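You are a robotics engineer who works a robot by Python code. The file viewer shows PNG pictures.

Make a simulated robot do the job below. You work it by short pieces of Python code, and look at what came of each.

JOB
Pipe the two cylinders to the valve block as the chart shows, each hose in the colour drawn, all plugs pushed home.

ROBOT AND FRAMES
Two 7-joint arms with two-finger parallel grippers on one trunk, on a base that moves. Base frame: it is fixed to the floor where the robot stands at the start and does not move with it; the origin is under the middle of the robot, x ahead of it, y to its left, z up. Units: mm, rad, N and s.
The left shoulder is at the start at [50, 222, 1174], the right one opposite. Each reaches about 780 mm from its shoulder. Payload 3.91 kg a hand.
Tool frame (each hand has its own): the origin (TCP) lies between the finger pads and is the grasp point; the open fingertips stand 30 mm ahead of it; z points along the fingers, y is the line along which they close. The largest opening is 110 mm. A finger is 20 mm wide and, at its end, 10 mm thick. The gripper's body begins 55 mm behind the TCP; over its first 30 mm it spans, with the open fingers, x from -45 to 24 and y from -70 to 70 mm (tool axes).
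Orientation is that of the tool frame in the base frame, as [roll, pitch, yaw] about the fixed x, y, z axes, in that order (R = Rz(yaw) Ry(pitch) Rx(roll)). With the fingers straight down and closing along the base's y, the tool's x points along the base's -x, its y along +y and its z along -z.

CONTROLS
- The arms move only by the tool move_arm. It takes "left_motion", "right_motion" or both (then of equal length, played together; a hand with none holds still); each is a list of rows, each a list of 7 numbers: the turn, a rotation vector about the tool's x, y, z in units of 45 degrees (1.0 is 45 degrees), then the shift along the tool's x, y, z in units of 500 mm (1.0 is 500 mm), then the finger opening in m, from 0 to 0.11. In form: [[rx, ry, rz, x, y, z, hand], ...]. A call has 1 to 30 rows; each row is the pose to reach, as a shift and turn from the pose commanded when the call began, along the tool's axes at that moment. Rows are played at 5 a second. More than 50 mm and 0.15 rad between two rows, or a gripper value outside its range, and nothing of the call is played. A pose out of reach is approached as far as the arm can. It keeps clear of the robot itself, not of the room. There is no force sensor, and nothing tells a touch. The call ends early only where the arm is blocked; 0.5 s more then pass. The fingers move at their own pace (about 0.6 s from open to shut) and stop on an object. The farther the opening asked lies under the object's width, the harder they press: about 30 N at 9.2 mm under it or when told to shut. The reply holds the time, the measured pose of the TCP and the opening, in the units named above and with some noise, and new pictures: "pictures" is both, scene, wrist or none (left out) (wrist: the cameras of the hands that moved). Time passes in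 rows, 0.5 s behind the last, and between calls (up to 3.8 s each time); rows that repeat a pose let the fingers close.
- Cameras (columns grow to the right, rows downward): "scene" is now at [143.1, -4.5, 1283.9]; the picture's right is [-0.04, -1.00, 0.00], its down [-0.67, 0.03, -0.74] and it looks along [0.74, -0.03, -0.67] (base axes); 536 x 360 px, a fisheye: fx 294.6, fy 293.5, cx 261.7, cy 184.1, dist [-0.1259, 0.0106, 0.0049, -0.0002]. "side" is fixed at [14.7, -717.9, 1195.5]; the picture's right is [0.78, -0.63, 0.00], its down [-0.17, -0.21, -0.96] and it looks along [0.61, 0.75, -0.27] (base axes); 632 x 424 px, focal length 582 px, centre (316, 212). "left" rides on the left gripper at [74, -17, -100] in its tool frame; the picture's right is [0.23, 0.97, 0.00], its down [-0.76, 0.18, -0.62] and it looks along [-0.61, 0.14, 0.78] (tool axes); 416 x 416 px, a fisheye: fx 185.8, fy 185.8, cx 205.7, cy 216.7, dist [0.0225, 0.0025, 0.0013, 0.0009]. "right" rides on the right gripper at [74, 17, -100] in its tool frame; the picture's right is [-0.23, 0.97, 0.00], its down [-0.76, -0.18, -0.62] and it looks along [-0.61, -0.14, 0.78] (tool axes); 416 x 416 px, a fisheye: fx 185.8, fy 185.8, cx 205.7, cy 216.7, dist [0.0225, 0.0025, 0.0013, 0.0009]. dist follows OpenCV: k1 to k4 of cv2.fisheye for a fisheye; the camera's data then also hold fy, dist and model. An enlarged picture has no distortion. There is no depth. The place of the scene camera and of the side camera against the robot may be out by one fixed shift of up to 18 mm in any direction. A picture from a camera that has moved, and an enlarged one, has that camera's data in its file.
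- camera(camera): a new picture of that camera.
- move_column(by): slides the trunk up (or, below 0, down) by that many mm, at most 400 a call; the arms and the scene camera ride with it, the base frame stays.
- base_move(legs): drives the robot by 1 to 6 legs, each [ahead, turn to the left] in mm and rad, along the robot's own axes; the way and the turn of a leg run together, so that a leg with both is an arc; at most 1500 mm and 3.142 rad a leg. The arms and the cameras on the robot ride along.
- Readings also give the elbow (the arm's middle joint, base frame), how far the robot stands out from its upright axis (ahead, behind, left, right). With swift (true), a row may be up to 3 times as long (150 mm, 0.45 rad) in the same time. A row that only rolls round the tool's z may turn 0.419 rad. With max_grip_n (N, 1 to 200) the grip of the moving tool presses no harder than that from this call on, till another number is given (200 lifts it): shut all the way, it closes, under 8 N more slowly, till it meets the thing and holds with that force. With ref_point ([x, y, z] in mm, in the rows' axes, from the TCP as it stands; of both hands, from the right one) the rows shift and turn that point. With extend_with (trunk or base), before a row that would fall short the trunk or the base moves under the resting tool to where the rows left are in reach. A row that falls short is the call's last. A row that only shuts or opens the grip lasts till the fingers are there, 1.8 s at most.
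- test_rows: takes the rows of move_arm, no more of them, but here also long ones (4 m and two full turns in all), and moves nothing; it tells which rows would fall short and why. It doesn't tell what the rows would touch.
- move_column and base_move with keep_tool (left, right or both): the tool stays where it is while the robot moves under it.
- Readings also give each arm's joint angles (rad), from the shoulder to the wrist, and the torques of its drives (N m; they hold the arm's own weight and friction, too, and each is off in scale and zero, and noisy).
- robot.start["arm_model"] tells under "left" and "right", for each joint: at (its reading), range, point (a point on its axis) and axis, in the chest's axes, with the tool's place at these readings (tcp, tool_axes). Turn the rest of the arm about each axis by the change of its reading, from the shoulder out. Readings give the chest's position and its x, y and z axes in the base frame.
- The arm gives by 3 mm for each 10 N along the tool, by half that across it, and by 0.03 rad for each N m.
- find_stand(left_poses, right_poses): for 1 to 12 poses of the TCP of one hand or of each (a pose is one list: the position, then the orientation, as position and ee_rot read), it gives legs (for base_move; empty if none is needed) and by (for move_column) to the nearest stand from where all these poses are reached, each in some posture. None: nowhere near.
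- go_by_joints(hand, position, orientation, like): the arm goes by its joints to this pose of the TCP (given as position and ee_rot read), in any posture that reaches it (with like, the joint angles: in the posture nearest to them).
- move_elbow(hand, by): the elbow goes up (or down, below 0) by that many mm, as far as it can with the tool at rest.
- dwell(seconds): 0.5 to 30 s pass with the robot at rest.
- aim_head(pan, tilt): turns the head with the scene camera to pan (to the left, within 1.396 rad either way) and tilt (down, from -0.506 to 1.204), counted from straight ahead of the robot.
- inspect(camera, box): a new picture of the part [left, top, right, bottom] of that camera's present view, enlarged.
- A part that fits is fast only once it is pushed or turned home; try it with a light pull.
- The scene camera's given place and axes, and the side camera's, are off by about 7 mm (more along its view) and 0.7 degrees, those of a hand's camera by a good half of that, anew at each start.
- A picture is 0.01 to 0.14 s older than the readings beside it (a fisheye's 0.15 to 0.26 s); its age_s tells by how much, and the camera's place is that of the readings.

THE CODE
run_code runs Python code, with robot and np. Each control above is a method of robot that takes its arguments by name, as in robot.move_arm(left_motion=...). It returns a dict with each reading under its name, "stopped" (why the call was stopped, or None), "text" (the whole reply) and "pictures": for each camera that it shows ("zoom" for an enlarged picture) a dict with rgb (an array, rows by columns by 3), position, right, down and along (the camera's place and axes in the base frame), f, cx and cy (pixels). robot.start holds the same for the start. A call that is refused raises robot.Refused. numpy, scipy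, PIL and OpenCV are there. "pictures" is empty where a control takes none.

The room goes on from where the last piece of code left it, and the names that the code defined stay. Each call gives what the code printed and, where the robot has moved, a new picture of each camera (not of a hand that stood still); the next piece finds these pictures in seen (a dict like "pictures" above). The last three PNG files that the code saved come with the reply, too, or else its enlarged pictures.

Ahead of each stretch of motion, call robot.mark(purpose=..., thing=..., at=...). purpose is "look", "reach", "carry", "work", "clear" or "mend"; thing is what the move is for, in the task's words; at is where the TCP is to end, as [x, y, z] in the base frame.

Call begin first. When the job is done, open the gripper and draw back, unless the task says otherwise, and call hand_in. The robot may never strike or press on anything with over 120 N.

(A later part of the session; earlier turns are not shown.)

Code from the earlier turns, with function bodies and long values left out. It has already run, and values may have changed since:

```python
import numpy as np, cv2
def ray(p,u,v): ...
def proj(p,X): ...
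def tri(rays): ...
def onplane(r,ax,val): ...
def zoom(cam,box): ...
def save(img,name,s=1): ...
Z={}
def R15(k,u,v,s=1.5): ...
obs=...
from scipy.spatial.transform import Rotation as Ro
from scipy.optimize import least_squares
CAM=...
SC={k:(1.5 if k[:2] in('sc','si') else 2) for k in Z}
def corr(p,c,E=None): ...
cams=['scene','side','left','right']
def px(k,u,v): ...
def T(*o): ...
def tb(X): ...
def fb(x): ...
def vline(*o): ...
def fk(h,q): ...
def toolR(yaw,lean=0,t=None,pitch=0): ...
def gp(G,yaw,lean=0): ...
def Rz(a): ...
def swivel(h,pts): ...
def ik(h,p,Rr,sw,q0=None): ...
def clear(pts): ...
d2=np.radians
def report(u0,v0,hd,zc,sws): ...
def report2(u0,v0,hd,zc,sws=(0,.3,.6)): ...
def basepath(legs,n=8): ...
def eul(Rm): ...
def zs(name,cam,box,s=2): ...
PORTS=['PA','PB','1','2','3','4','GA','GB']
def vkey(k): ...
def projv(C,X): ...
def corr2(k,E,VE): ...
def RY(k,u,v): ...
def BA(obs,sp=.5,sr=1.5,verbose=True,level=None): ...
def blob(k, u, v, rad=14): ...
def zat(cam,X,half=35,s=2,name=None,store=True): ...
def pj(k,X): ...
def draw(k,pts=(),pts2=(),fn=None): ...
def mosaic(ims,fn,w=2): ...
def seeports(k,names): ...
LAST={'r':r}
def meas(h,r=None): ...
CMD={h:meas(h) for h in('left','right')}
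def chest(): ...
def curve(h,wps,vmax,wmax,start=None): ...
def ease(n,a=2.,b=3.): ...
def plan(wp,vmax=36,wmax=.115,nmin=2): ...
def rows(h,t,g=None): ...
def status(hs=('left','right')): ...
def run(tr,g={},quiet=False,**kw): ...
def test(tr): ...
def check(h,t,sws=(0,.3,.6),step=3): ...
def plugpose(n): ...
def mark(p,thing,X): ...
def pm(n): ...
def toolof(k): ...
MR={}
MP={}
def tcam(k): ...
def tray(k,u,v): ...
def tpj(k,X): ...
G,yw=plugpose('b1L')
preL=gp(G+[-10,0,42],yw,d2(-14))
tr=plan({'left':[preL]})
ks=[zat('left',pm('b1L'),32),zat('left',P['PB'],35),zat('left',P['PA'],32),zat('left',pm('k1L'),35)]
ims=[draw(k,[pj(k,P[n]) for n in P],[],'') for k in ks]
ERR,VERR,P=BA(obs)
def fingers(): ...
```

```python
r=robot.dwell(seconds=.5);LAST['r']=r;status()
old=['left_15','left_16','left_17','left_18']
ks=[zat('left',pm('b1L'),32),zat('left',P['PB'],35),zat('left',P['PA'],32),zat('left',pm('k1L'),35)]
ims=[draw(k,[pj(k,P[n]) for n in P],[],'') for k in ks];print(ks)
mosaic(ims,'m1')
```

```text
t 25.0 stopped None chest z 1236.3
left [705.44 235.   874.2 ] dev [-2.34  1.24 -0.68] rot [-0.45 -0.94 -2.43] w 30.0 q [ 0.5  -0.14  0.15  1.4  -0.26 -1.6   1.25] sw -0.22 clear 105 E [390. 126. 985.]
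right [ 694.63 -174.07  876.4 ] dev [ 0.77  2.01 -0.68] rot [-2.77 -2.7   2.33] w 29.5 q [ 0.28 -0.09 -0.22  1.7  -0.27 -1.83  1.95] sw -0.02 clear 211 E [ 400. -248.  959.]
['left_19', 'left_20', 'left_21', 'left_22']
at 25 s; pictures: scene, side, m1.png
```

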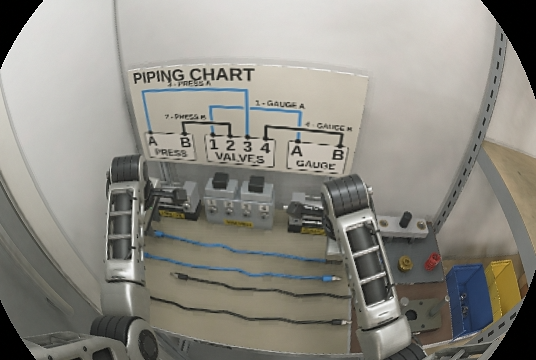

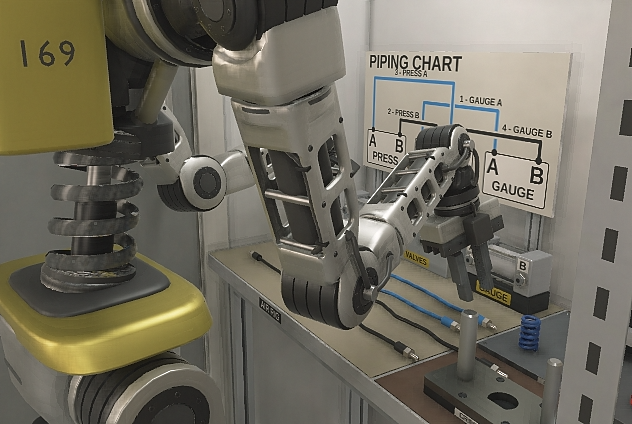

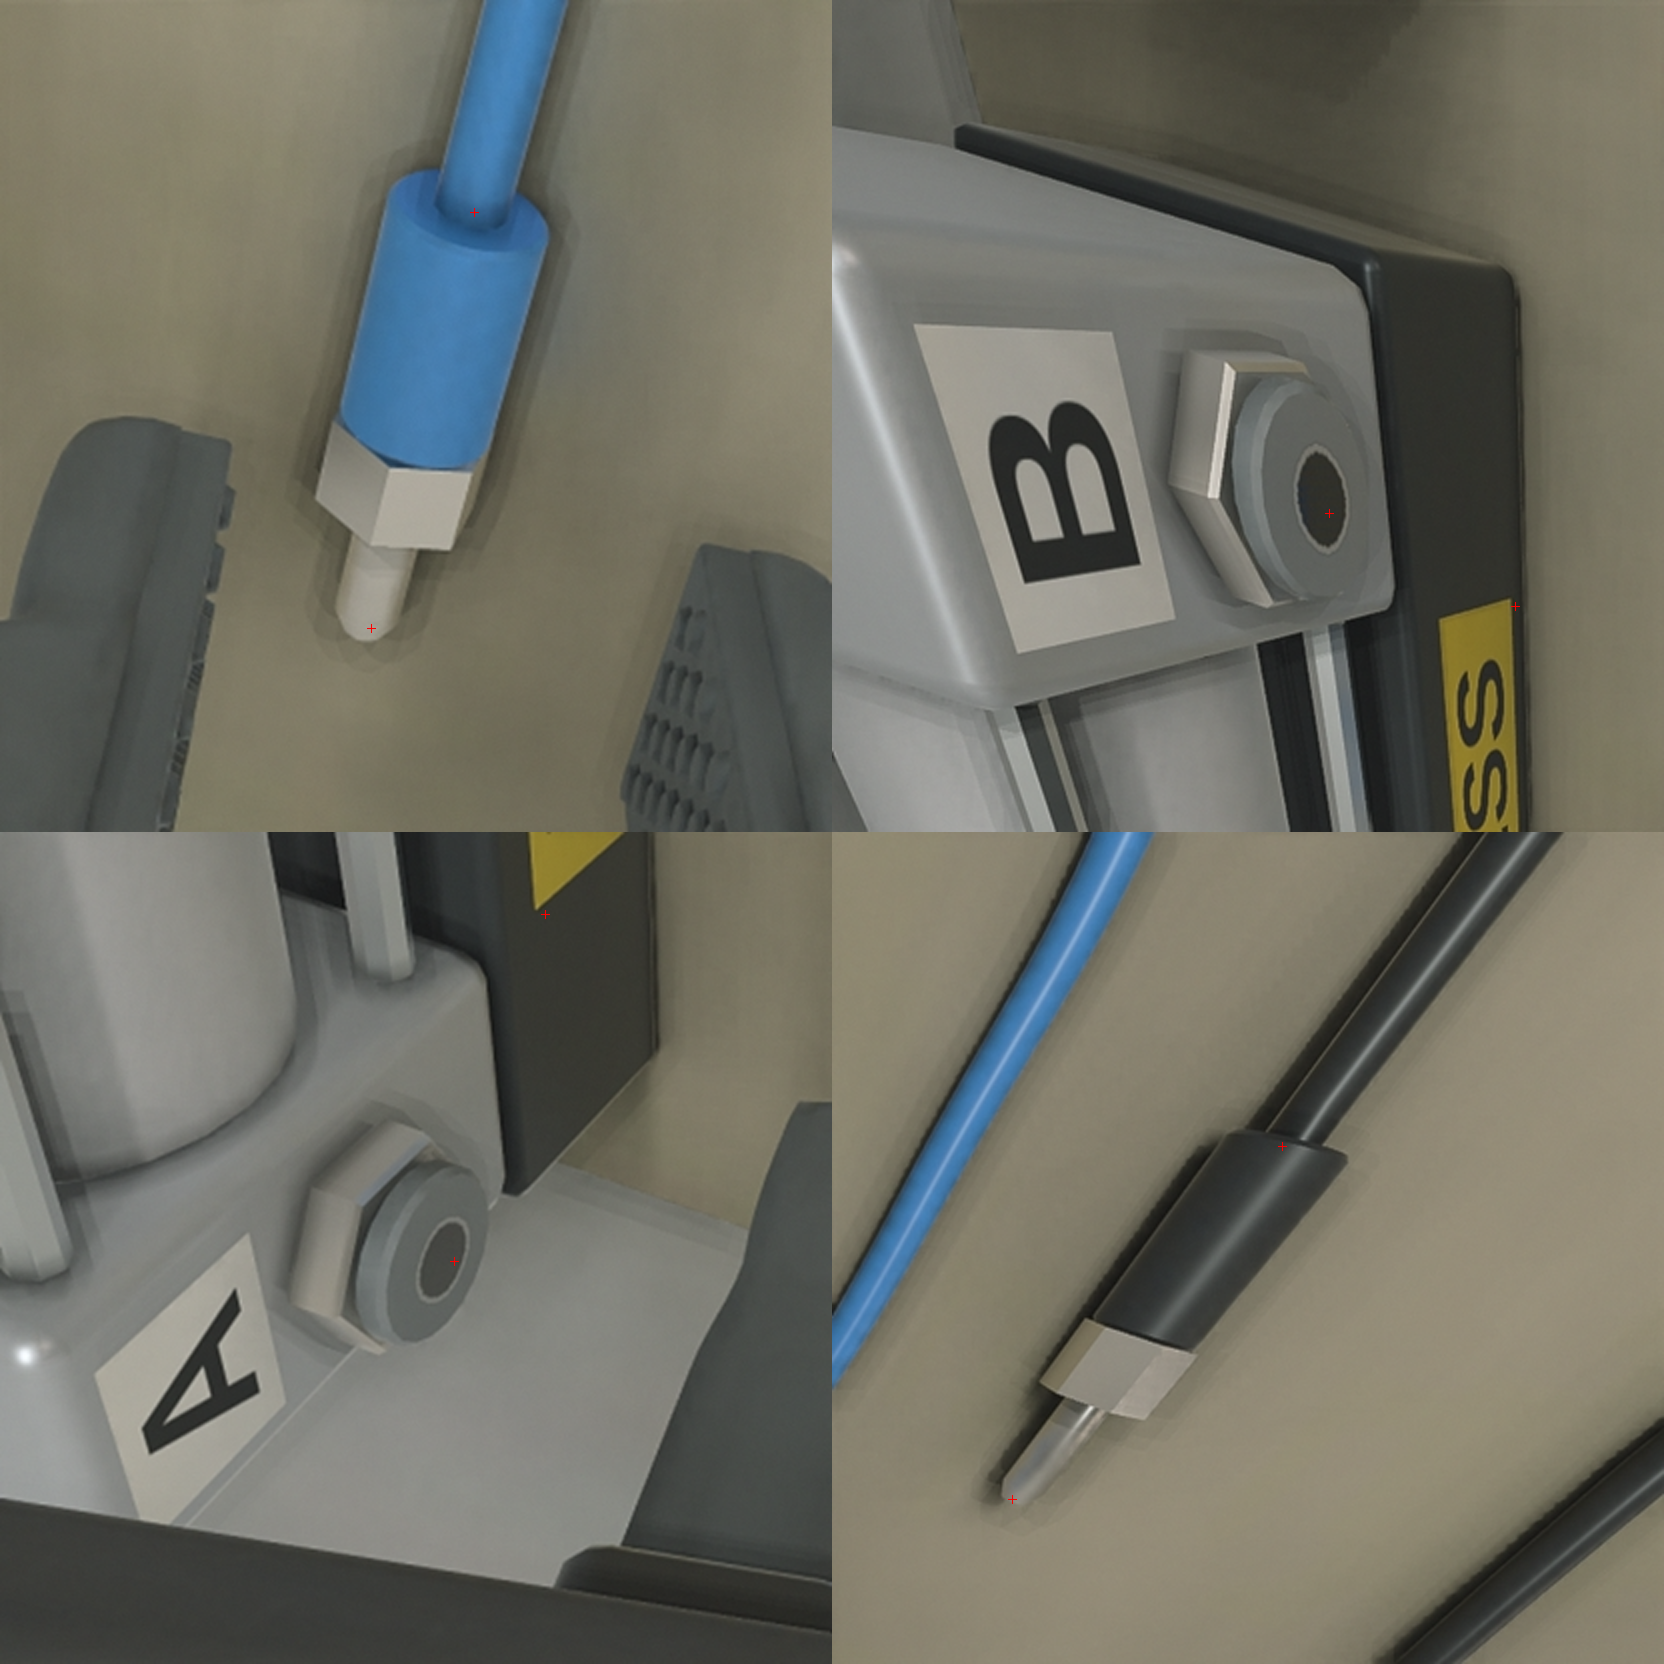

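```python
for n in obs: obs[n]=[o for o in obs[n] if o[0] not in old]
obs['PB'].append(('left_20',1323-832,499));obs['PA'].append(('left_21',443,1262-832))
obs['Plab_BR']+=[('left_20',1511-832,599)];obs['Plab_TL']+=[('left_21',536,910-832)]
obs['b1L_back']+=[('left_19',470,210)];obs['b1L_tip']+=[('left_19',365,625)]
obs['k1L_back']+=[('left_22',1288-832,1143-832)];obs['k1L_tip']+=[('left_22',1016-832,1496-832)]
MPS={'left':[],'right':[]}
def logmount():
    for h in MPS:
        pp=robot.camera(camera=h)['pictures'][h];rr=LAST['r'];Rt=Ro.from_euler('xyz',rr[h+'_ee_rot']).as_matrix()
        MPS[h].append(Rt.T@(pp['position']-np.array(rr[h+'_position'])))
logmount();print(MPS,MP)
FO=[('right_8',447,537,1,-1,29.5),('right_8',808,452,1,1,29.5),('left_11',277,692,1,-1,30),('left_11',510,745,1,1,30),('left_19',232,442,1,-1,30),('left_19',703,543,1,1,30),('r8',165,608,1,-1,110),('r8',262,780,-1,-1,110),('l1',797,270,1,-1,110),('l1',800,425,-1,-1,110),('r2',590,210,-1,1,110)]
def BA(obs,sp=.5,sr=1.5,verbose=True):
    names=list(obs);X0=[T(*obs[n])[0] for n in names]
    ks=sorted({o[0] for n in names for o in obs[n]});vs=sorted({vkey(k) for k in ks if CAM[k]!='side'});nv=len(vs);o0=30+6*nv
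    sc=np.array([1,1,1,.001,.001,.001])
    def un(x):
        E={c:x[6*i:6*i+6]*sc for i,c in enumerate(cams)};E['shift']=x[24:27]
        return E,{v:x[30+6*i:36+6*i]*sc for i,v in enumerate(vs)}
    byk={k:[(i,px(k,u,v)) for i,n in enumerate(names) for kk,u,v in obs[n] if kk==k] for k in ks}
    byk={k:(np.array([a for a,b in l]),np.array([b for a,b in l])) for k,l in byk.items()}
    vk={k:vkey(k) for k in ks}
    ip=[names.index(n) for n in PORTS if n in names];ig=[i for i,n in enumerate(names) if n.endswith('_tip') or n.endswith('_back')]
    wt=np.array([1. if n in PORTS or 'lab' in n else .5 for n in names])
    def f(x):
        E,VE=un(x);X=x[o0:].reshape(-1,3);r=[];CC={}
        for k in ks:
            if vk[k] not in CC: CC[vk[k]]=corr2(k,E,VE)
            C=CC[vk[k]];z_=Z[k];ii,uv=byk[k]
            d=X[ii]-C['position'];z=d@C['along'];pp=np.c_[z_['cx']+z_['f']*(d@C['right'])/z,z_['cy']+z_['f']*(d@C['down'])/z]
            r.append(((pp-uv)*wt[ii,None]).ravel()/0.7)
        for k,u,v,sx,sy,w in FO:
            q=dict(Z[k]);h=CAM[k];q['position']=MP[h];q['right'],q['down'],q['along']=MR[h].T
            r.append((proj(corr(q,h,E),[sx*x[27],sy*(w/2+x[28]),x[29]])-px(k,u,v))/2.5)
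        r.append(np.array([(x[27]-9.5)/.5,(x[28]-.5)/.7,(x[29]-29.5)/1.]))
        for i,c in enumerate(cams):
            s=1 if i<2 else .55
            r+=[x[6*i:6*i+3]/(np.array([3.5,3.5,6])*s),x[6*i+3:6*i+6]/(7*s)]
        r.append(x[24:27]/8);r.append((x[30:o0].reshape(-1,6)/np.array([sp]*3+[sr]*3)).ravel())
        r.append((X[ip,2]-X[ip,2].mean())/.2)
        if ig: r.append((X[ig,2]-X[ig,2].mean())/.7)
        return np.concatenate(r)
    x=np.r_[np.concatenate([ERR[c]/sc for c in cams]),ERR['shift'],9.5,.5,29.5,np.concatenate([VERR.get(v,np.zeros(6))/sc for v in vs]),np.ravel(X0)]
    s=least_squares(f,x,loss='soft_l1',f_scale=2,max_nfev=25)
    E,VE=un(s.x);P={n:s.x[o0+3*i:o0+3+3*i] for i,n in enumerate(names)}
    if verbose:
        print(s.x[:24].reshape(4,6),s.x[24:30],'rms',np.sqrt(np.mean(s.fun**2)))
        for i,v in enumerate(vs): print(v[0],np.array(v[1:4]),s.x[30+6*i:36+6*i])
    return E,VE,P
ERR,VERR,P=BA(obs)
for n in P: print(n,tb(P[n]),T(*obs[n])[1])
fingers()
```

```text
{'left': [array([  73.25,  -17.45, -100.05])], 'right': [array([  73.11,   17.12, -102.38])]} {'left': array([ 74.46, -16.01, -99.47]), 'right': array([  73.67,   17.06, -102.08])}
[[-3.23  0.31 -6.13  7.04 -2.57 -9.89]
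 [ 1.78  2.75 -5.52 -4.42 -1.76 -4.16]
 [ 1.22  4.45 -3.95  5.19  1.79 -0.73]
 [ 0.44  1.11  5.52  0.87  4.42  8.58]] [-10.87   1.8   -5.57   9.67   1.08  29.65] rms 0.6298710104902409
left [ 462.2  123.4 1386.5] [ 0.01 -0.01  0.18  0.39  0.28  0.76]
left [ 623.5  -87.6 1024.9] [ 0.73  0.43  0.16 -0.4   0.34 -1.18]
left [ 660.4   31.2 1448. ] [ 0.01 -0.07 -0.    0.31  0.09  0.1 ]
left [711.5  60.2 964.7] [ 0.17 -1.41 -0.41  1.38  0.48  0.55]
right [ 246.5 -102.5 1299.3] [ 0.08  0.01  0.2  -0.14  0.63  0.48]
right [ 295.   -42.2 1018.6] [ 0.06  0.07 -1.18  1.01  0.87  0.34]
right [ 499.  -141.4 1018.8] [-0.52  1.09  0.42 -3.04 -1.46 -0.51]
right [ 676.6 -172.9  968.8] [-0.16 -0.77 -0.15  1.48 -0.31  0.16]
scene [ 143.1   -4.5 1283.9] [-0.    0.04 -0.15  0.15 -0.17  0.07]
scene [ 347.4 -111.1 1345.8] [-0.06 -0.03  0.11  0.14  0.05 -0.45]
PA [779.38 275.41 855.62] [0.2 0.2 0.2 0.3 0.2 0.2 0.1 0.1]
PB [779.06 173.59 855.62] [0.1 0.2 0.4 0.3 0.2 0.  0.1]
1 [778.97 109.71 855.56] [0.2 0.1 0.1 0.1 0.3 0.1 0.1 0.1]
2 [778.82  69.81 855.61] [0.2 0.2 0.1 0.3 0.4 0.1 0.  0.1]
3 [778.81  29.94 855.59] [0.3 0.2 0.3 0.1 0.1 0.1]
4 [778.66  -9.96 855.5 ] [0.1 0.1 0.1 0.1 0.2]
GA [778.57 -83.74 855.62] [0.1 0.1 0.2 0.1 0.1 0.1 0.1]
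GB [ 778.4  -185.51  855.53] [0.7 0.1 0.5 0.5 0.2 0.3 0.1]
b1L_back [724.8  228.71 806.74] [0.3 0.3 0.4 0.8 0.6 0.5 0.3 0.6 0.3 0.1 0.4]
b2L_back [655.29 245.55 806.71] [0.3 0.2 0.1 0.4 0.3 0.3 0.4]
k1L_back [620.51 133.21 806.49] [0.2 0.6 0.7 1.1 0.4 0.1]
k2L_back [549.44 221.91 806.62] [0.4 0.3 0.3]
b1R_tip [ 708.3  -212.11  806.55] [0.5 0.1 0.2 0.7 0.1 0.5 0.5 0.3]
k1R_tip [ 619.52 -308.5   806.96] [0.4 0.2 0.3 0.5]
k2R_tip [ 556.39 -219.03  806.67] [0.3 0.3 0.4 0.5]
b2R_tip [ 663.32 -195.34  806.52] [0.6 0.4 0.3 0.1 0.4 0.1 0.2]
b1L_tip [726.38 271.15 805.98] [0.6 0.5 0.5 0.5 0.6 0.1 0.5]
b2L_tip [654.51 288.21 806.6 ] [0.5 0.5 0.2 0.3 0.5]
k1L_tip [620.36 174.87 806.51] [0.3 0.7 0.5]
k2L_tip [548.69 264.47 806.48] [0.2 0.2]
b1R_back [ 710.17 -170.55  806.47] [0.7 0.4 0.4 0.1 0.4 0.3 0.2]
b2R_back [ 663.01 -153.72  806.48] [0.5 0.3 0.4 0.6 0.7 0.3]
k1R_back [ 619.79 -266.62  806.29] [0.5 0.4 0.4]
k2R_back [ 555.95 -177.21  806.42] [0.3 0.2 0.2]
screw [ 658.49 -236.09  808.49] [0.3 0.4 0.4 0.3 0.3]
matFR [ 485.26 -212.87  799.68] [0.3 0.4 0.1]
Plab_TL [787.35 259.41 824.41] [0.4 0.4 0.9 0.5 0.4 0.2 0.1]
Plab_BR [787.15 189.67 806.56] [0.4 0.2 0.1 0.1 0.3 0.2 0. ]
Glab_TL [786.74 -99.76 824.32] [0.5 0.4 0.5 1.8 0.9 0.5 0.5 0.2]
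Glab_BR [ 786.45 -169.86  806.52] [0.4 2.1 0.6 1.  0.8 0.5 0.6]
right_8 [  9.59 -15.85  29.5 ]
right_8 [ 9.99 15.9  29.5 ]
left_11 [ 10.02 -15.96  29.5 ]
left_11 [ 9.63 16.03 29.5 ]
left_15 [  9.86 -15.85  29.5 ]
left_15 [ 9.89 16.   29.5 ]
r8 [  9.47 -56.48  29.5 ]
r8 [ -9.51 -56.38  29.5 ]
l1 [ 10.07 -55.92  29.5 ]
l1 [ -9.35 -55.79  29.5 ]
r2 [-9.49 56.22 29.5 ]
at 25 s; pictures: none, as the robot has not moved
```

```python
def ease(n,a=2.,b=3.):
    t=np.arange(n)+.5;v=np.minimum(1,np.minimum(t/a,((n-t)/b)**1.5));return np.cumsum(v)/v.sum()
def sync(h): CMD[h]=meas(h)
ZP=806.6
def plug_from(k,back,tip):
    b=tb(onplane(RY(k,*back),2,ZP));t=tb(onplane(RY(k,*tip),2,ZP));d=(t-b)/np.linalg.norm(t-b);print(b,t,np.linalg.norm(t-b));return b+9.5*d,np.arctan2(d[1],d[0])
GL,yL=plug_from('left_19',(470,210),(365,625));GRp,yR=plug_from('right_8',(595,290),(684,603))
print(GL,np.degrees(yL),GRp,np.degrees(yR),plugpose('b1L'),plugpose('b1R'))
sync('left');sync('right')
gL=gp(GL,yL,d2(-8));gR=gp(GRp,yR,d2(6))
tr=plan({'left':[gL],'right':[gR]},vmax=14);test(tr)
mark('reach','both plugs of the first blue hose',gL[0])
r=run(tr,{'left':.026,'right':.026})
ks=[zat('left',pm('b1L'),45),zat('right',pm('b1R'),45)]
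ims=[draw(k,[pj(k,P[n]) for n in P],[tpj(k,[x,0,27]) for x in(-32,0,10)],'') for k in ks];print(ks)
mosaic(ims,'m1')
```

```text
[724.91 228.99 806.6 ] [726.36 270.4  806.6 ] 41.43112731106431
[ 710.17 -170.55  806.6 ] [ 708.47 -212.04  806.6 ] 41.52449653333693
[725.24 238.49 806.6 ] 87.98678582740926 [ 709.78 -180.04  806.6 ] -92.34551764083534 (array([725.16, 238.44, 806.36]), np.float64(1.5334500513751794)) (array([ 709.75, -179.84,  806.51]), np.float64(-1.6158008561699968))
6 rows: every row is in reach
t 26.5 stopped None chest z 1236.3
left [723.32 234.73 833.1 ] dev [ 1.93 -0.13  0.02] rot [-2.25  0.42  3.86] w 25.9 q [ 0.61 -0.12  0.16  1.1  -0.28 -1.52  1.29] sw -0.21 clear 104 E [ 419.  141. 1006.]
right [ 705.67 -175.3   833.9 ] dev [-1.47  0.87  0.71] rot [6.24 6.75 0.29] w 25.7 q [ 0.36 -0.1  -0.15  1.45 -0.2  -1.78  1.92] sw -0.04 clear 211 E [ 419. -243.  967.]
['left_23', 'right_24']
at 26 s; pictures: scene, right, left, side, m1.png
```

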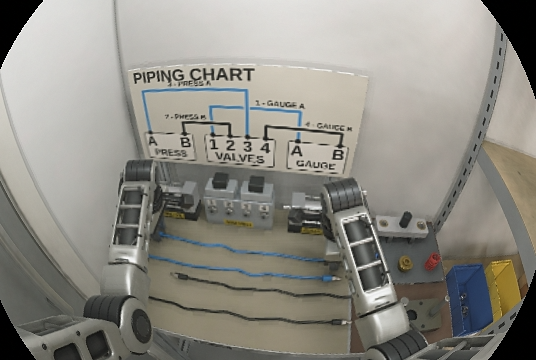

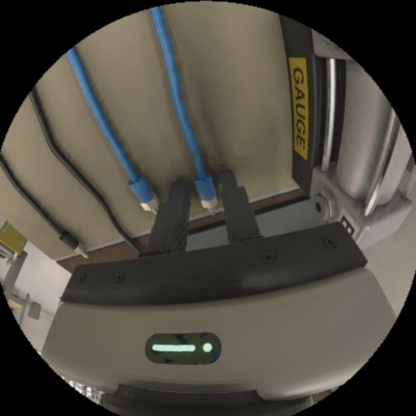

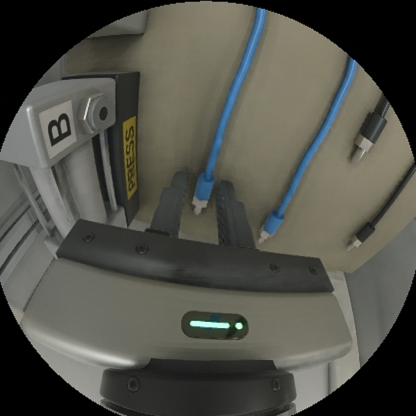

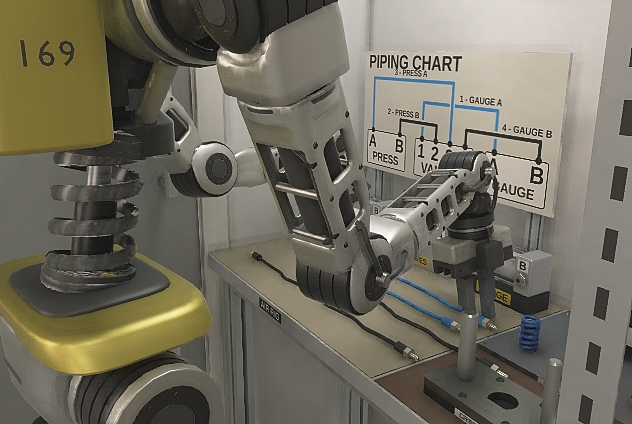

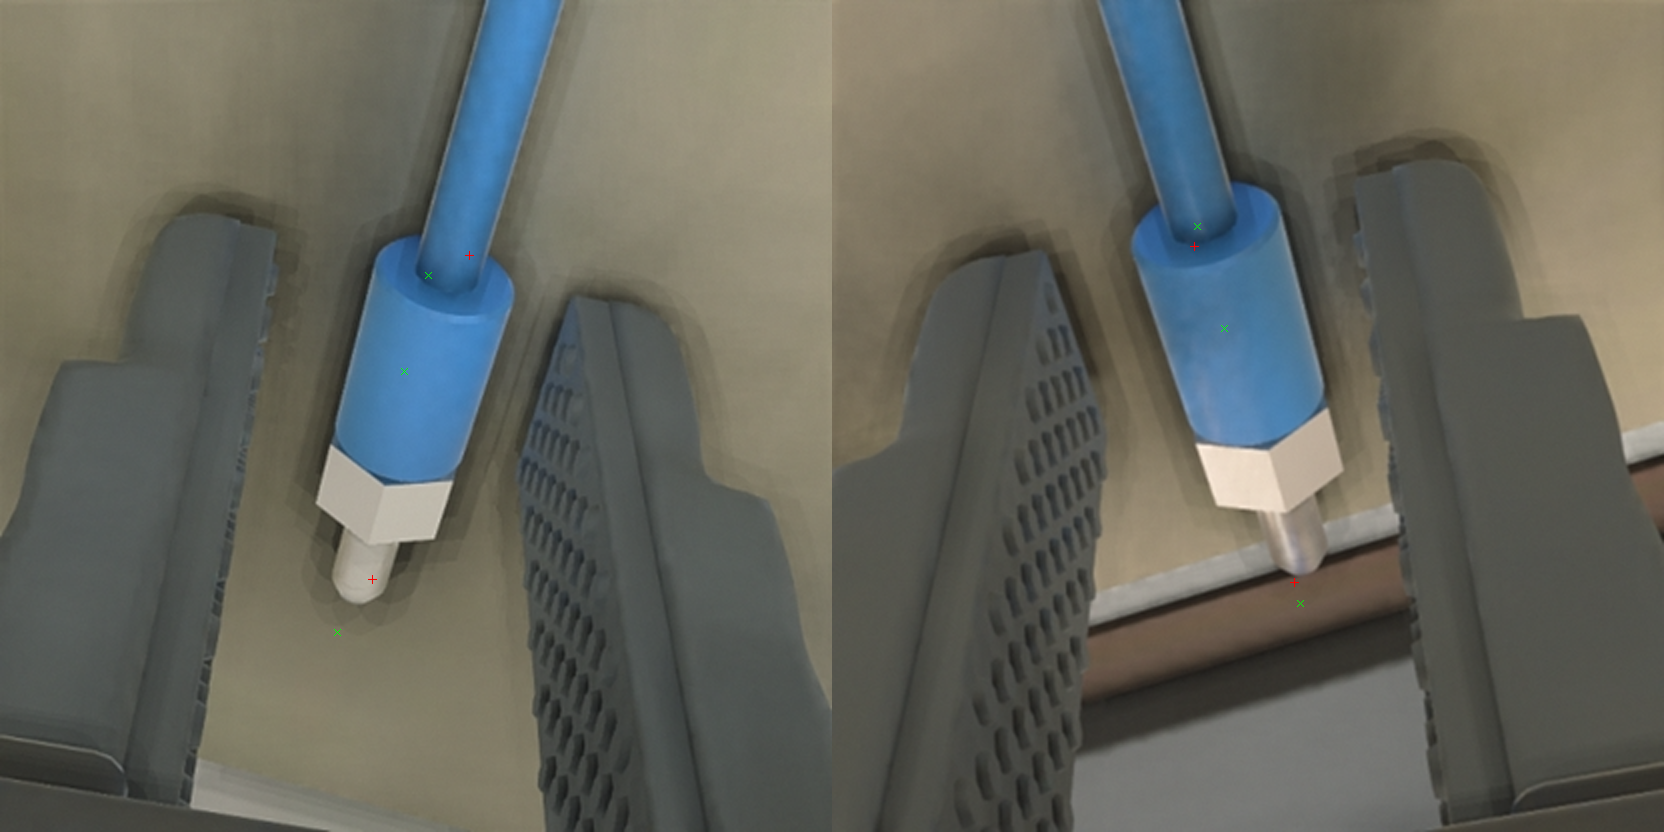

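```python
# undo the resync of the tracked command: the offsets were tracking error
CMD['left']=(CMD['left'][0]-np.array([-2.34,1.24,-.68]),Ro.from_rotvec(np.array([.45,.94,2.43])/1000).as_matrix()@CMD['left'][1])
CMD['right']=(CMD['right'][0]-np.array([.3,1.0,-.3]),Ro.from_rotvec(np.array([2.,2.,-1.5])/1000).as_matrix()@CMD['right'][1])
mark('reach','both plugs of the first blue hose',CMD['left'][0])
r=run({'left':[CMD['left']],'right':[CMD['right']]},{'left':0.,'right':0.})
def inhand(h,half=36):
    p,Rm=meas(h);return zat(h,fb(p+Rm@np.array([-10,0,27.])),half)
ks=[inhand('left'),inhand('right')]
ims=[draw(k,[],[tpj(k,[x,0,27]) for x in(-32,0,10)],'') for k in ks];print(ks)
mosaic(ims,'m1')
```

```text
t 27.0 stopped None chest z 1236.4
left [722.75 235.26 836.7 ] dev [-0.98  1.64  2.94] rot [-1.75 -4.5  -0.12] w 11.5 q [ 0.61 -0.12  0.16  1.11 -0.28 -1.52  1.29] sw -0.21 clear 103 E [ 419.  141. 1003.]
right [ 705.34 -175.84  834.2 ] dev [-1.5   1.33  0.71] rot [3.08 1.83 2.19] w 12.7 q [ 0.36 -0.1  -0.15  1.45 -0.2  -1.78  1.92] sw -0.04 clear 211 E [ 422. -243.  967.]
['left_25', 'right_26']
at 27 s; pictures: scene, right, left, side, m1.png
```

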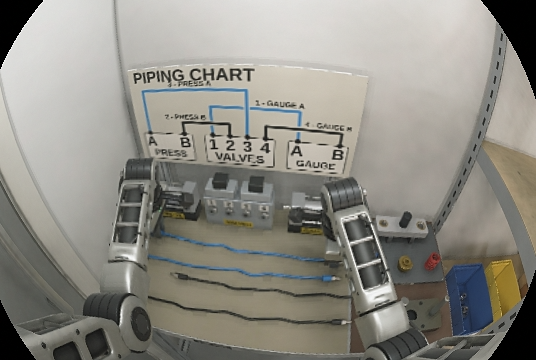

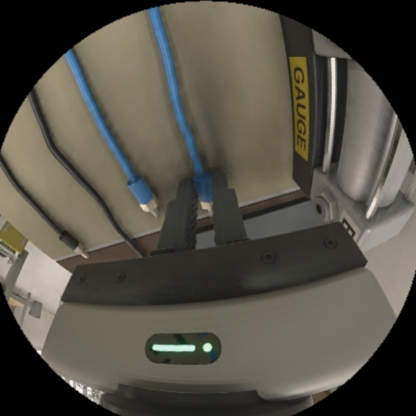

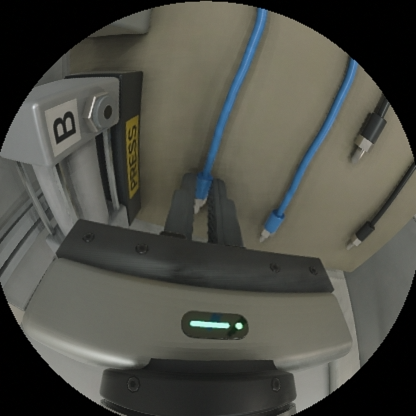

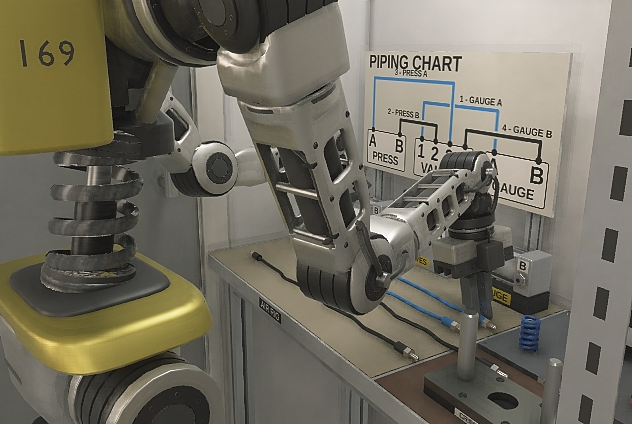

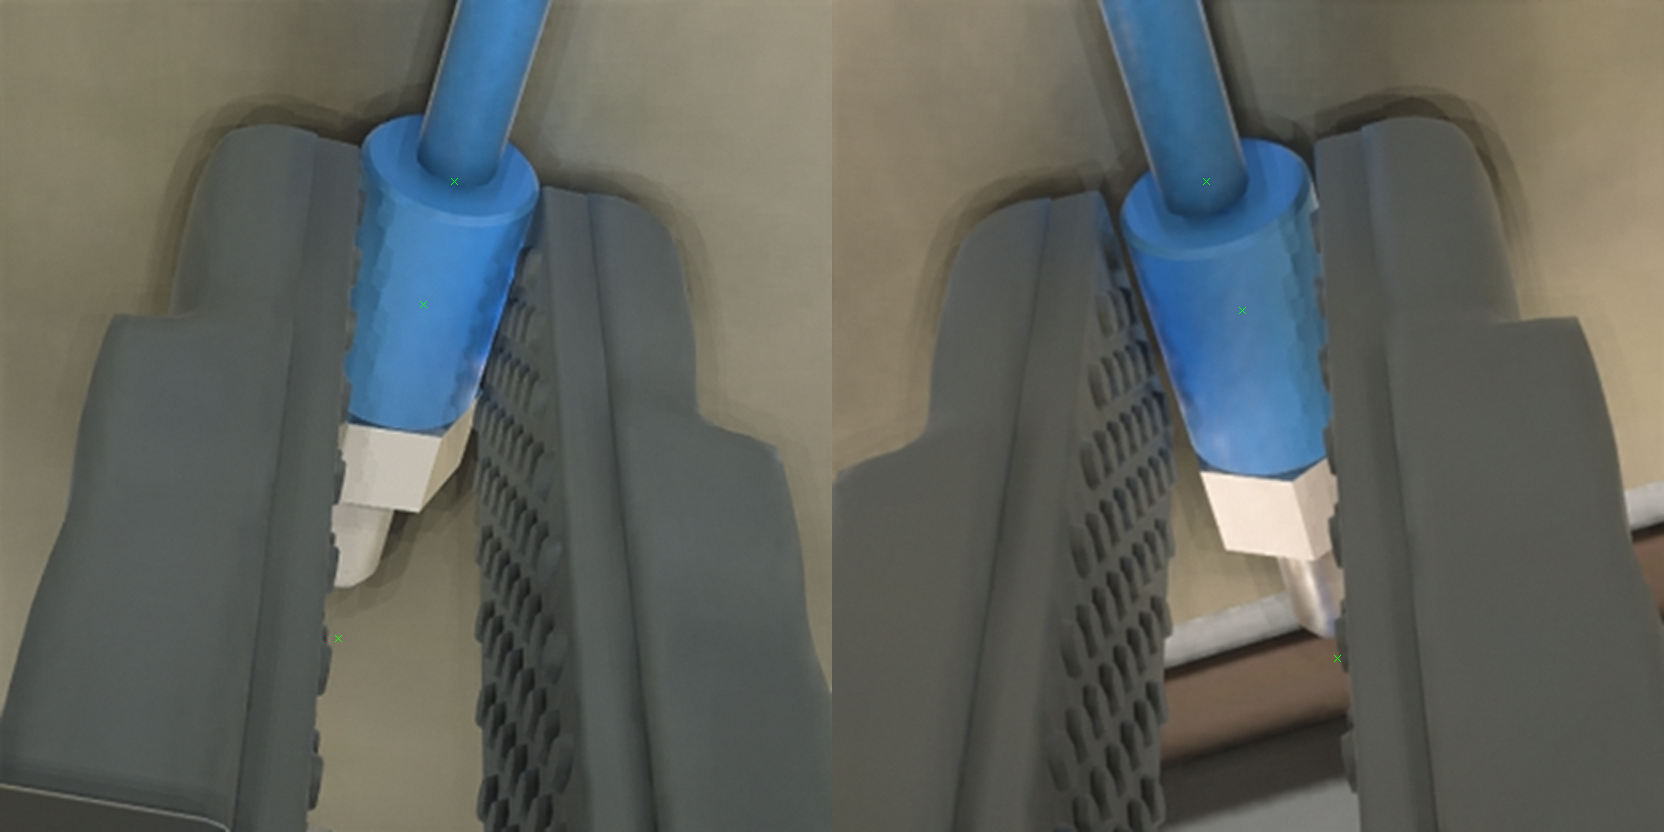

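```python
def edge_pts(k,c0,r0,angs,chan=lambda im:im[...,2]-im[...,0],span=14):
    # strongest falling edge of blueness along rays from c0 (saved-picture px)
    from scipy.ndimage import map_coordinates,gaussian_filter
    g=gaussian_filter(chan(Z[k]['rgb'].astype(float)),.7);s=SC[k];out=[]
    for a_ in np.radians(angs):
        rr=np.arange(r0(a_)-span,r0(a_)+span,.5);xs=c0[0]+rr*np.cos(a_);ys=c0[1]+rr*np.sin(a_)
        v=map_coordinates(g,[(ys+.5)/s-.5,(xs+.5)/s-.5],order=1);i=np.argmin(np.gradient(v));out.append((xs[i],ys[i]))
    return np.array(out)
def circle(c,d,rad,n=48):
    e1=np.cross(d,[0,1.,0.]) if abs(d[1])<.8 else np.cross(d,[1.,0,0]);e1/=np.linalg.norm(e1);e2=np.cross(d,e1)
    t=np.linspace(0,2*np.pi,n+1)[:,None];return c+rad*(np.cos(t)*e1+np.sin(t)*e2)
PM=dict(rs=7,ls=20,lh=28,lp=42,rp=3)
def wire(b,d):
    return [circle(b,d,PM['rs']),circle(b+d*PM['ls'],d,PM['rs']),circle(b+d*PM['lh'],d,PM['rs']),circle(b+d*(PM['lp']-2.5),d,PM['rp']),circle(b+d*PM['lp'],d,1.7)]
def drawwire(k,curves,pf,im=None):
    im=draw(k,fn='') if im is None else im
    for cv in curves:
        p=np.array([pf(k,x) for x in cv]);cv2.polylines(im,[np.round(p*8).astype(np.int32)],False,(255,255,0),1,cv2.LINE_AA,3)
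    return im
ims=[]
for k,n in[('left_19','b1L'),('right_8','b1R')]:
    G_,y_=(GL,yL) if n=='b1L' else (GRp,yR);d=fb([np.cos(y_),np.sin(y_),0]);b=fb(G_)-9.5*d
    ims.append(drawwire(k,wire(b,d),pj))
mosaic(ims,'m1')
```

```text
at 27 s; pictures: m1.png
```

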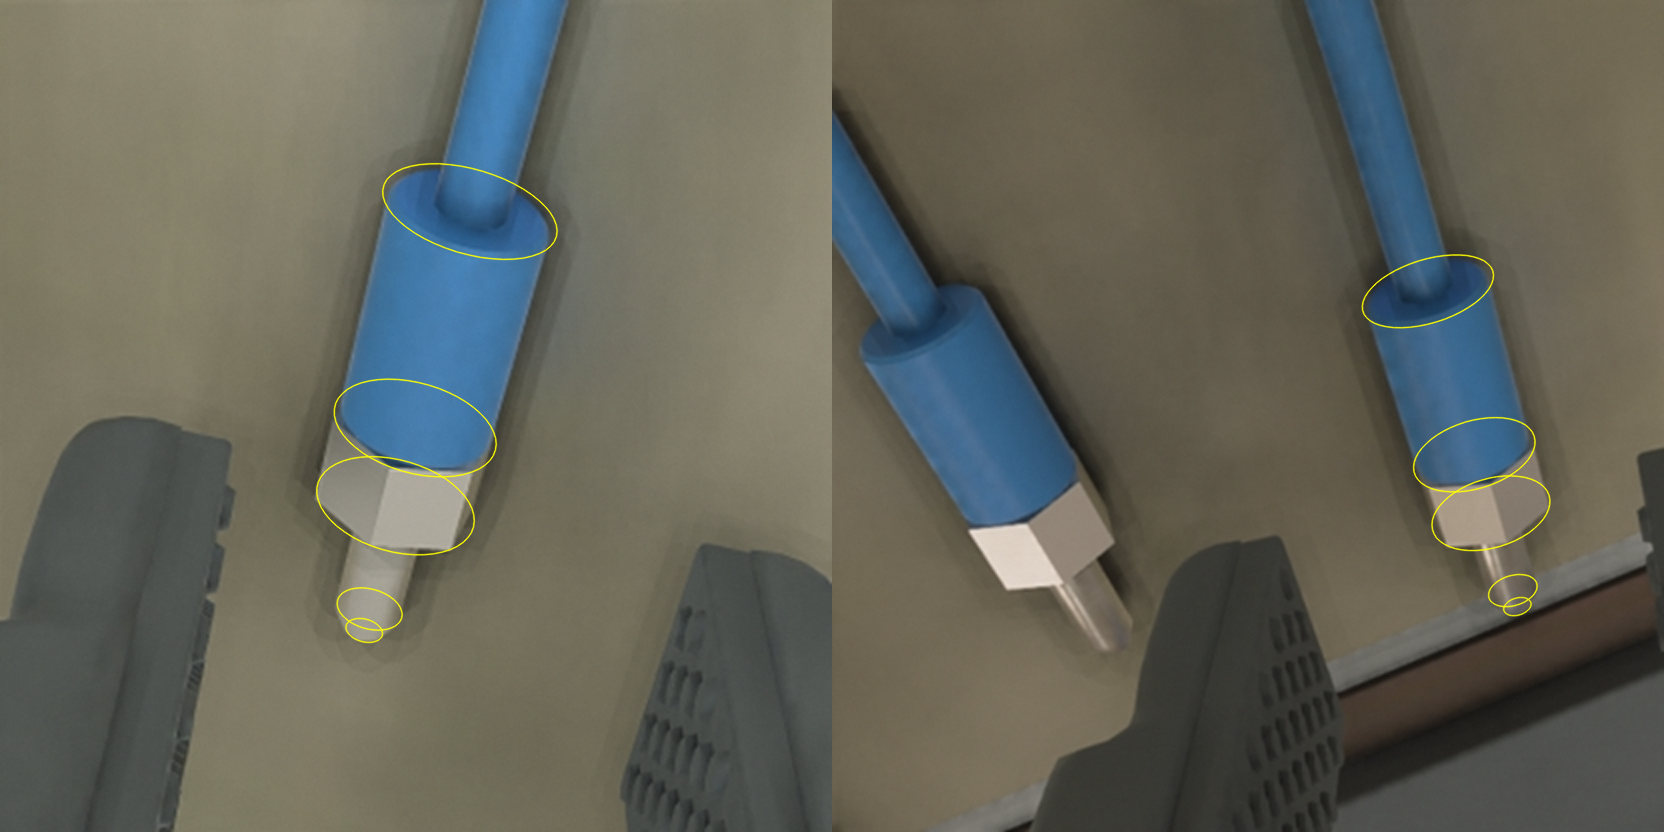

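```python
from scipy.ndimage import map_coordinates,gaussian_filter
PM=dict(rs=6.5,ls=20,lh=28,lp=42,rp=3)
def projC(C,X,s):
    d=X-C['position'];z=d@C['along'];return (np.c_[C['cx']+C['f']*(d@C['right'])/z,C['cy']+C['f']*(d@C['down'])/z]+.5)*s-.5
def dirv(yaw,pit): return np.array([-np.cos(pit)*np.cos(yaw),np.sin(yaw)*np.cos(pit),np.sin(pit)])
def hull(C,b,d,s):
    pts=projC(C,np.vstack([circle(b,d,6.1,96),circle(b+.5*d,d,6.5,96),circle(b+20*d,d,6.5,96)]),s)
    h=cv2.convexHull(pts.astype(np.float32))[:,0,:].astype(float);return h
def fitplug(k,x0,mask=lambda p:np.ones(len(p),bool),fixy=None,it=4):
    C=tcam(k);s=SC[k];im=Z[k]['rgb'].astype(float);g=gaussian_filter((im[...,2]-im[...,0])/(im.sum(2)+30),.7);x=np.array(x0,float)
    for it_ in range(it):
        h=hull(C,x[:3],dirv(*x[3:]),s);hh=np.vstack([h,h[:1]]);L=np.r_[0,np.cumsum(np.linalg.norm(np.diff(hh,axis=0),axis=1))]
        t=np.arange(0,L[-1],8);p=np.c_[np.interp(t,L,hh[:,0]),np.interp(t,L,hh[:,1])];tg=np.roll(p,-1,0)-np.roll(p,1,0);nr=np.c_[tg[:,1],-tg[:,0]];nr/=np.linalg.norm(nr,axis=1)[:,None]
        nr*=np.sign(((p-p.mean(0))*nr).sum(1))[:,None];sp=[25,12,6,5][min(it_,3)];rr=np.arange(-sp,sp,.25);E=[]
        for p_,n_ in zip(p,nr):
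            q=p_+rr[:,None]*n_;v=map_coordinates(g,[(q[:,1]+.5)/s-.5,(q[:,0]+.5)/s-.5],order=3);gr=np.gradient(v);i=np.argmin(gr)
            if v[0]-v[-1]>.12 and v[-1]<.06: E.append(q[i])
        E=np.array(E);E=E[mask(E)]
        def f(x):
            h=hull(C,x[:3],dirv(*x[3:]),s);a_=h;b_=np.roll(h,-1,0);e=b_-a_;n_=np.c_[e[:,1],-e[:,0]]/np.linalg.norm(e,axis=1)[:,None];n_*=np.sign(((a_-h.mean(0))*n_).sum(1))[:,None]
            return np.r_[np.max(((E[:,None,:]-a_[None])*n_[None]).sum(2),1),(x[4]-x0[4])/.05,(x[3]-x0[3])/.05]
        x=least_squares(f,x,loss='soft_l1',diff_step=1e-3,x_scale=[1,1,1,.05,.05]).x
    res=f(x)[:-2];im=drawwire(k,wire(x[:3],dirv(*x[3:])),tpj,draw(k,[],E,''))
    print(k,'back',x[:3],'yaw,pitch',np.degrees(x[3:]),'grip centre',x[:3]+9.5*dirv(*x[3:]),'tip',x[:3]+42*dirv(*x[3:]),'rms',res.std().round(2),len(E))
    return x,im
ims=[]
for k,x0 in[('left_23',[10,1.5,26,0.01,.14]),('right_24',[10,.5,26,0.01,.14]),('left_25',[9,0.1,30,0.01,.14]),('right_26',[9,0.1,27,0.01,.14])]:
    x,im=fitplug(k,x0);ims.append(im)
mosaic(ims,'m1')
```

```text
left_23 back [10.47  1.44 26.33] yaw,pitch [ 0.23 11.82] grip centre [ 1.17  1.48 28.28] tip [-30.64   1.61  34.93] rms 2.0 78
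right_24 back [10.86  0.93 24.59] yaw,pitch [-0.61 12.99] grip centre [ 1.6   0.83 26.73] tip [-30.06   0.5   34.03] rms 1.94 71
left_25 back [ 9.37  0.23 31.37] yaw,pitch [-1.56  6.37] grip centre [-0.07 -0.03 32.43] tip [-32.36  -0.91  36.03] rms 1.93 35
right_26 back [ 9.48  0.26 26.15] yaw,pitch [-0.84  9.01] grip centre [ 0.1   0.12 27.64] tip [-32.    -0.35  32.73] rms 1.54 65
at 27 s; pictures: m1.png
```

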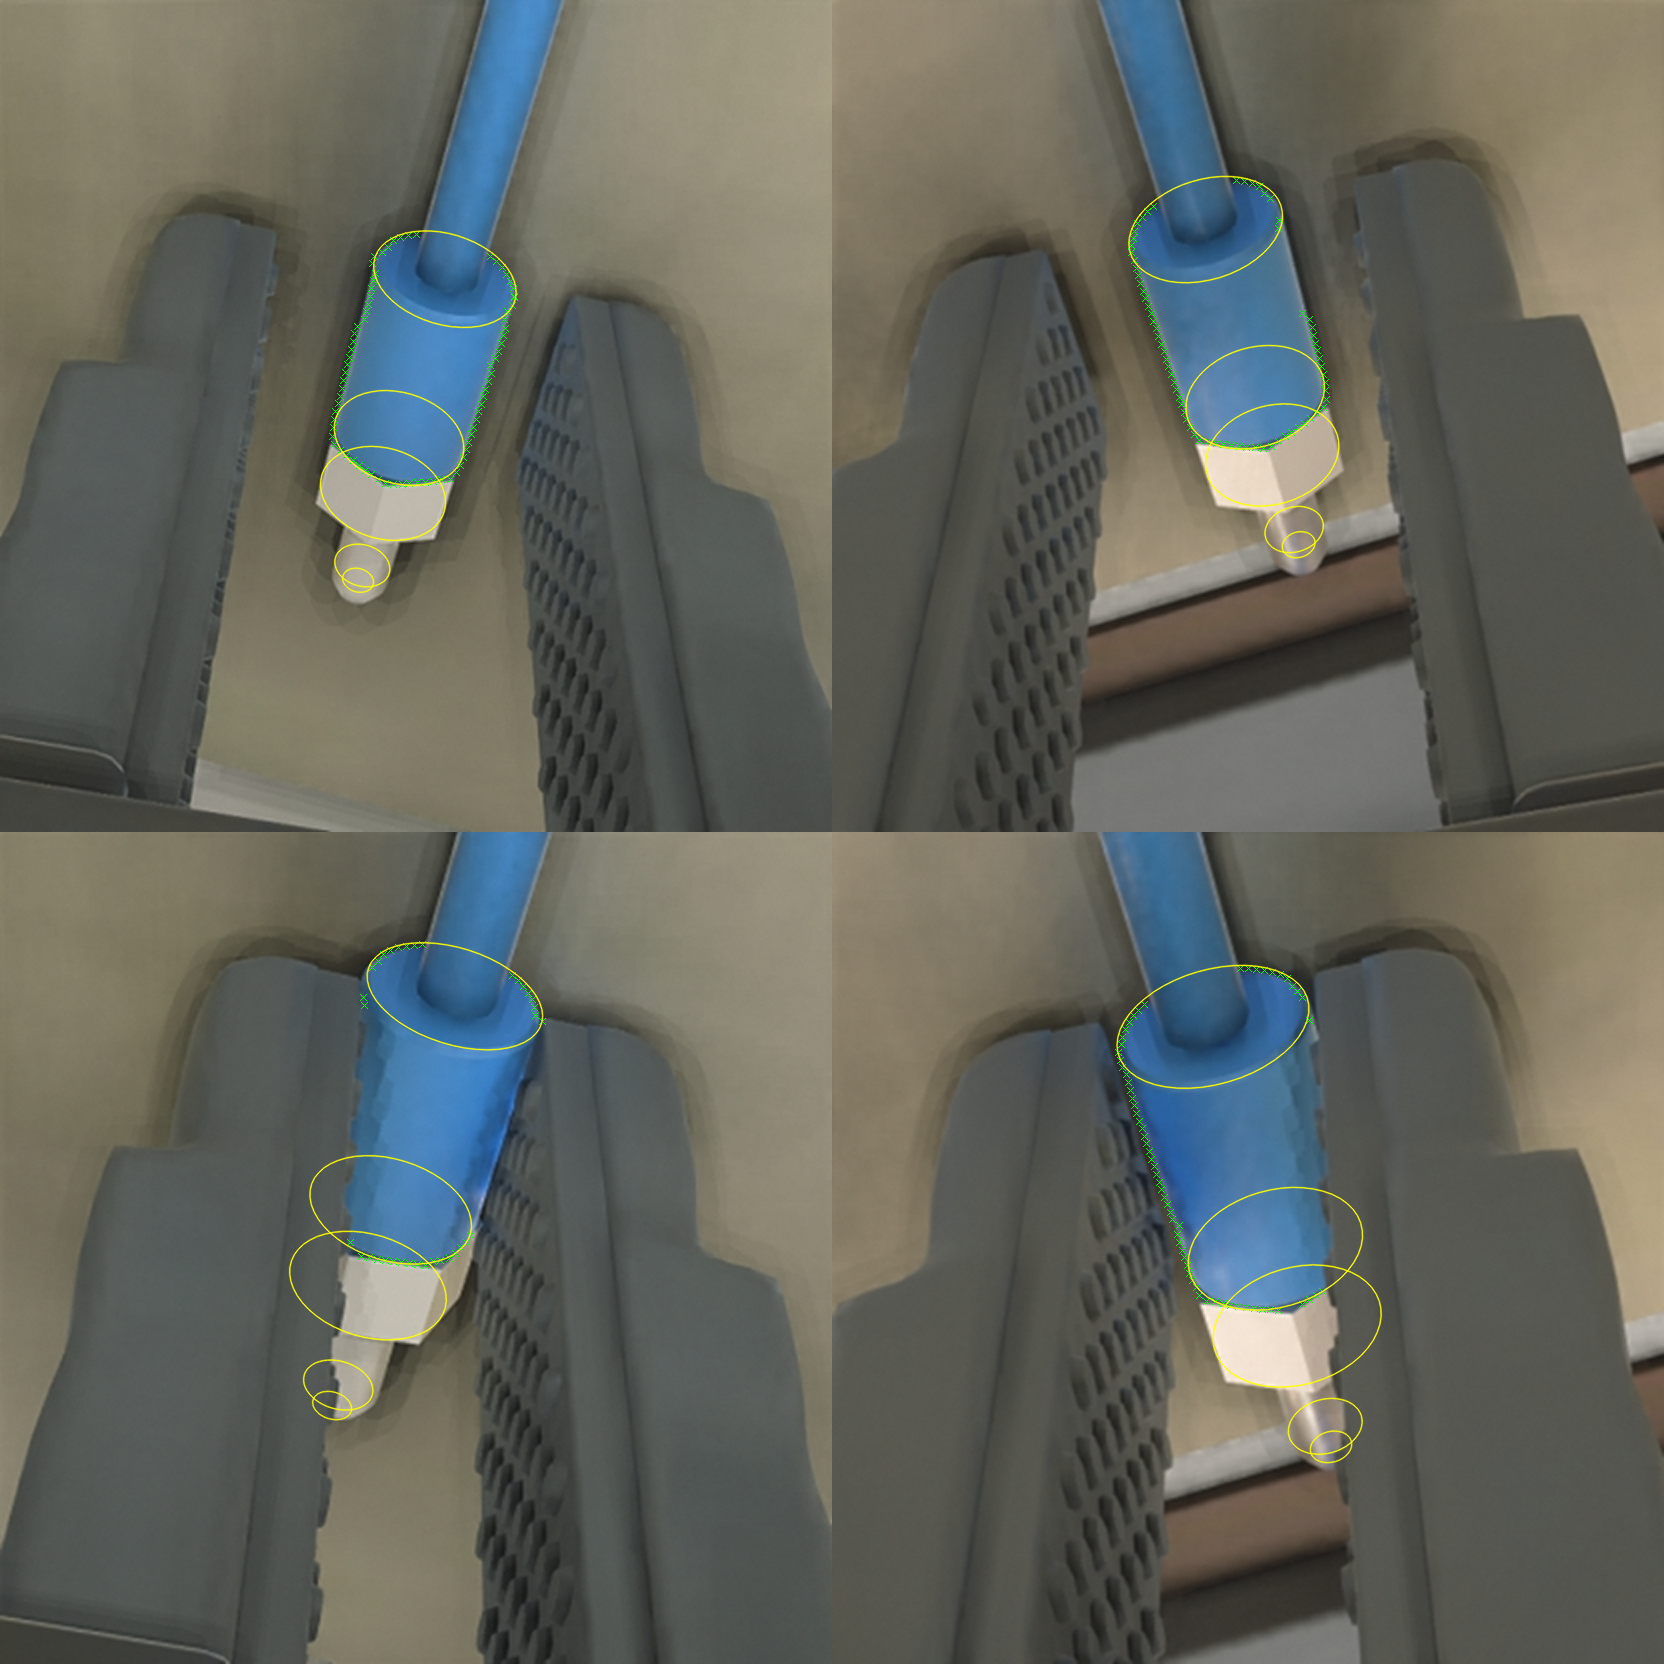

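```python
def gpL(G,yaw,lean,L):
    Rm=toolR(yaw,lean);return np.array(G,float)-L*Rm[:,2],Rm
# where the plugs lie now, from the held position
def held_centre(h,c): p,Rm=meas(h);return p+Rm@np.array(c)
GL2=held_centre('left',[0,0,30.7]);GR2=held_centre('right',[0,0,28]);GL2[2]=GR2[2]=ZP;print(GL2,GR2)
gL=gpL(GL2+[.8,-1,0],yL,d2(-4),23.8);gR=gpL(GR2+[1,-1,0],yR,d2(3),24.8)
mark('mend','both plugs of the first blue hose',gL[0])
tr=plan({'left':[gL],'right':[gR]},vmax=4,wmax=.04)
tr={h:[CMD[h]]+t for h,t in tr.items()}
r=run(tr,{'left':.022,'right':.022})
r=run({'left':[CMD['left']],'right':[CMD['right']]},{'left':0.,'right':0.})
ks=[inhand('left'),inhand('right')]
mosaic([fitplug(k,[9,0.1,25,0.01,.14])[1] for k in ks],'m1')
```

```text
[727.22 239.36 806.6 ] [ 707.97 -179.71  806.6 ]
t 28.6 stopped None chest z 1236.1
left [724.99 235.04 833.  ] dev [-1.27 -0.06  2.89] rot [-3.26  0.97  4.68] w 22.8 q [ 0.67 -0.11  0.15  0.99 -0.3  -1.54  1.3 ] sw -0.20 clear 104 E [ 431.  148. 1015.]
right [ 706.65 -176.69  832.1 ] dev [-1.17  0.53  0.98] rot [ 2.35 -1.82 -0.84] w 21.5 q [ 0.4  -0.09 -0.15  1.4  -0.17 -1.81  1.92] sw -0.02 clear 210 E [ 431. -246.  972.]
t 29.2 stopped None chest z 1236.0
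left [724.99 235.04 832.6 ] dev [-1.27 -0.06  2.49] rot [-2.08  8.87  4.78] w 12.7 q [ 0.68 -0.11  0.16  0.98 -0.3  -1.55  1.3 ] sw -0.20 clear 104 E [ 434.  144. 1018.]
right [ 706.4  -177.83  832.  ] dev [-1.43 -0.61  0.88] rot [ 2.35 -1.82 -0.84] w 13.0 q [ 0.4  -0.09 -0.15  1.41 -0.17 -1.81  1.92] sw -0.02 clear 210 E [ 431. -246.  972.]
left_27 back [ 7.24  0.38 30.62] yaw,pitch [ 3.7  -0.47] grip centre [-2.24  0.99 30.54] tip [-34.67   3.09  30.28] rms 1.84 35
right_28 back [ 9.6  -0.03 25.02] yaw,pitch [-0.67  7.37] grip centre [ 0.18 -0.14 26.24] tip [-32.05  -0.52  30.41] rms 1.45 47
at 29 s; pictures: scene, left, side, m1.png
```

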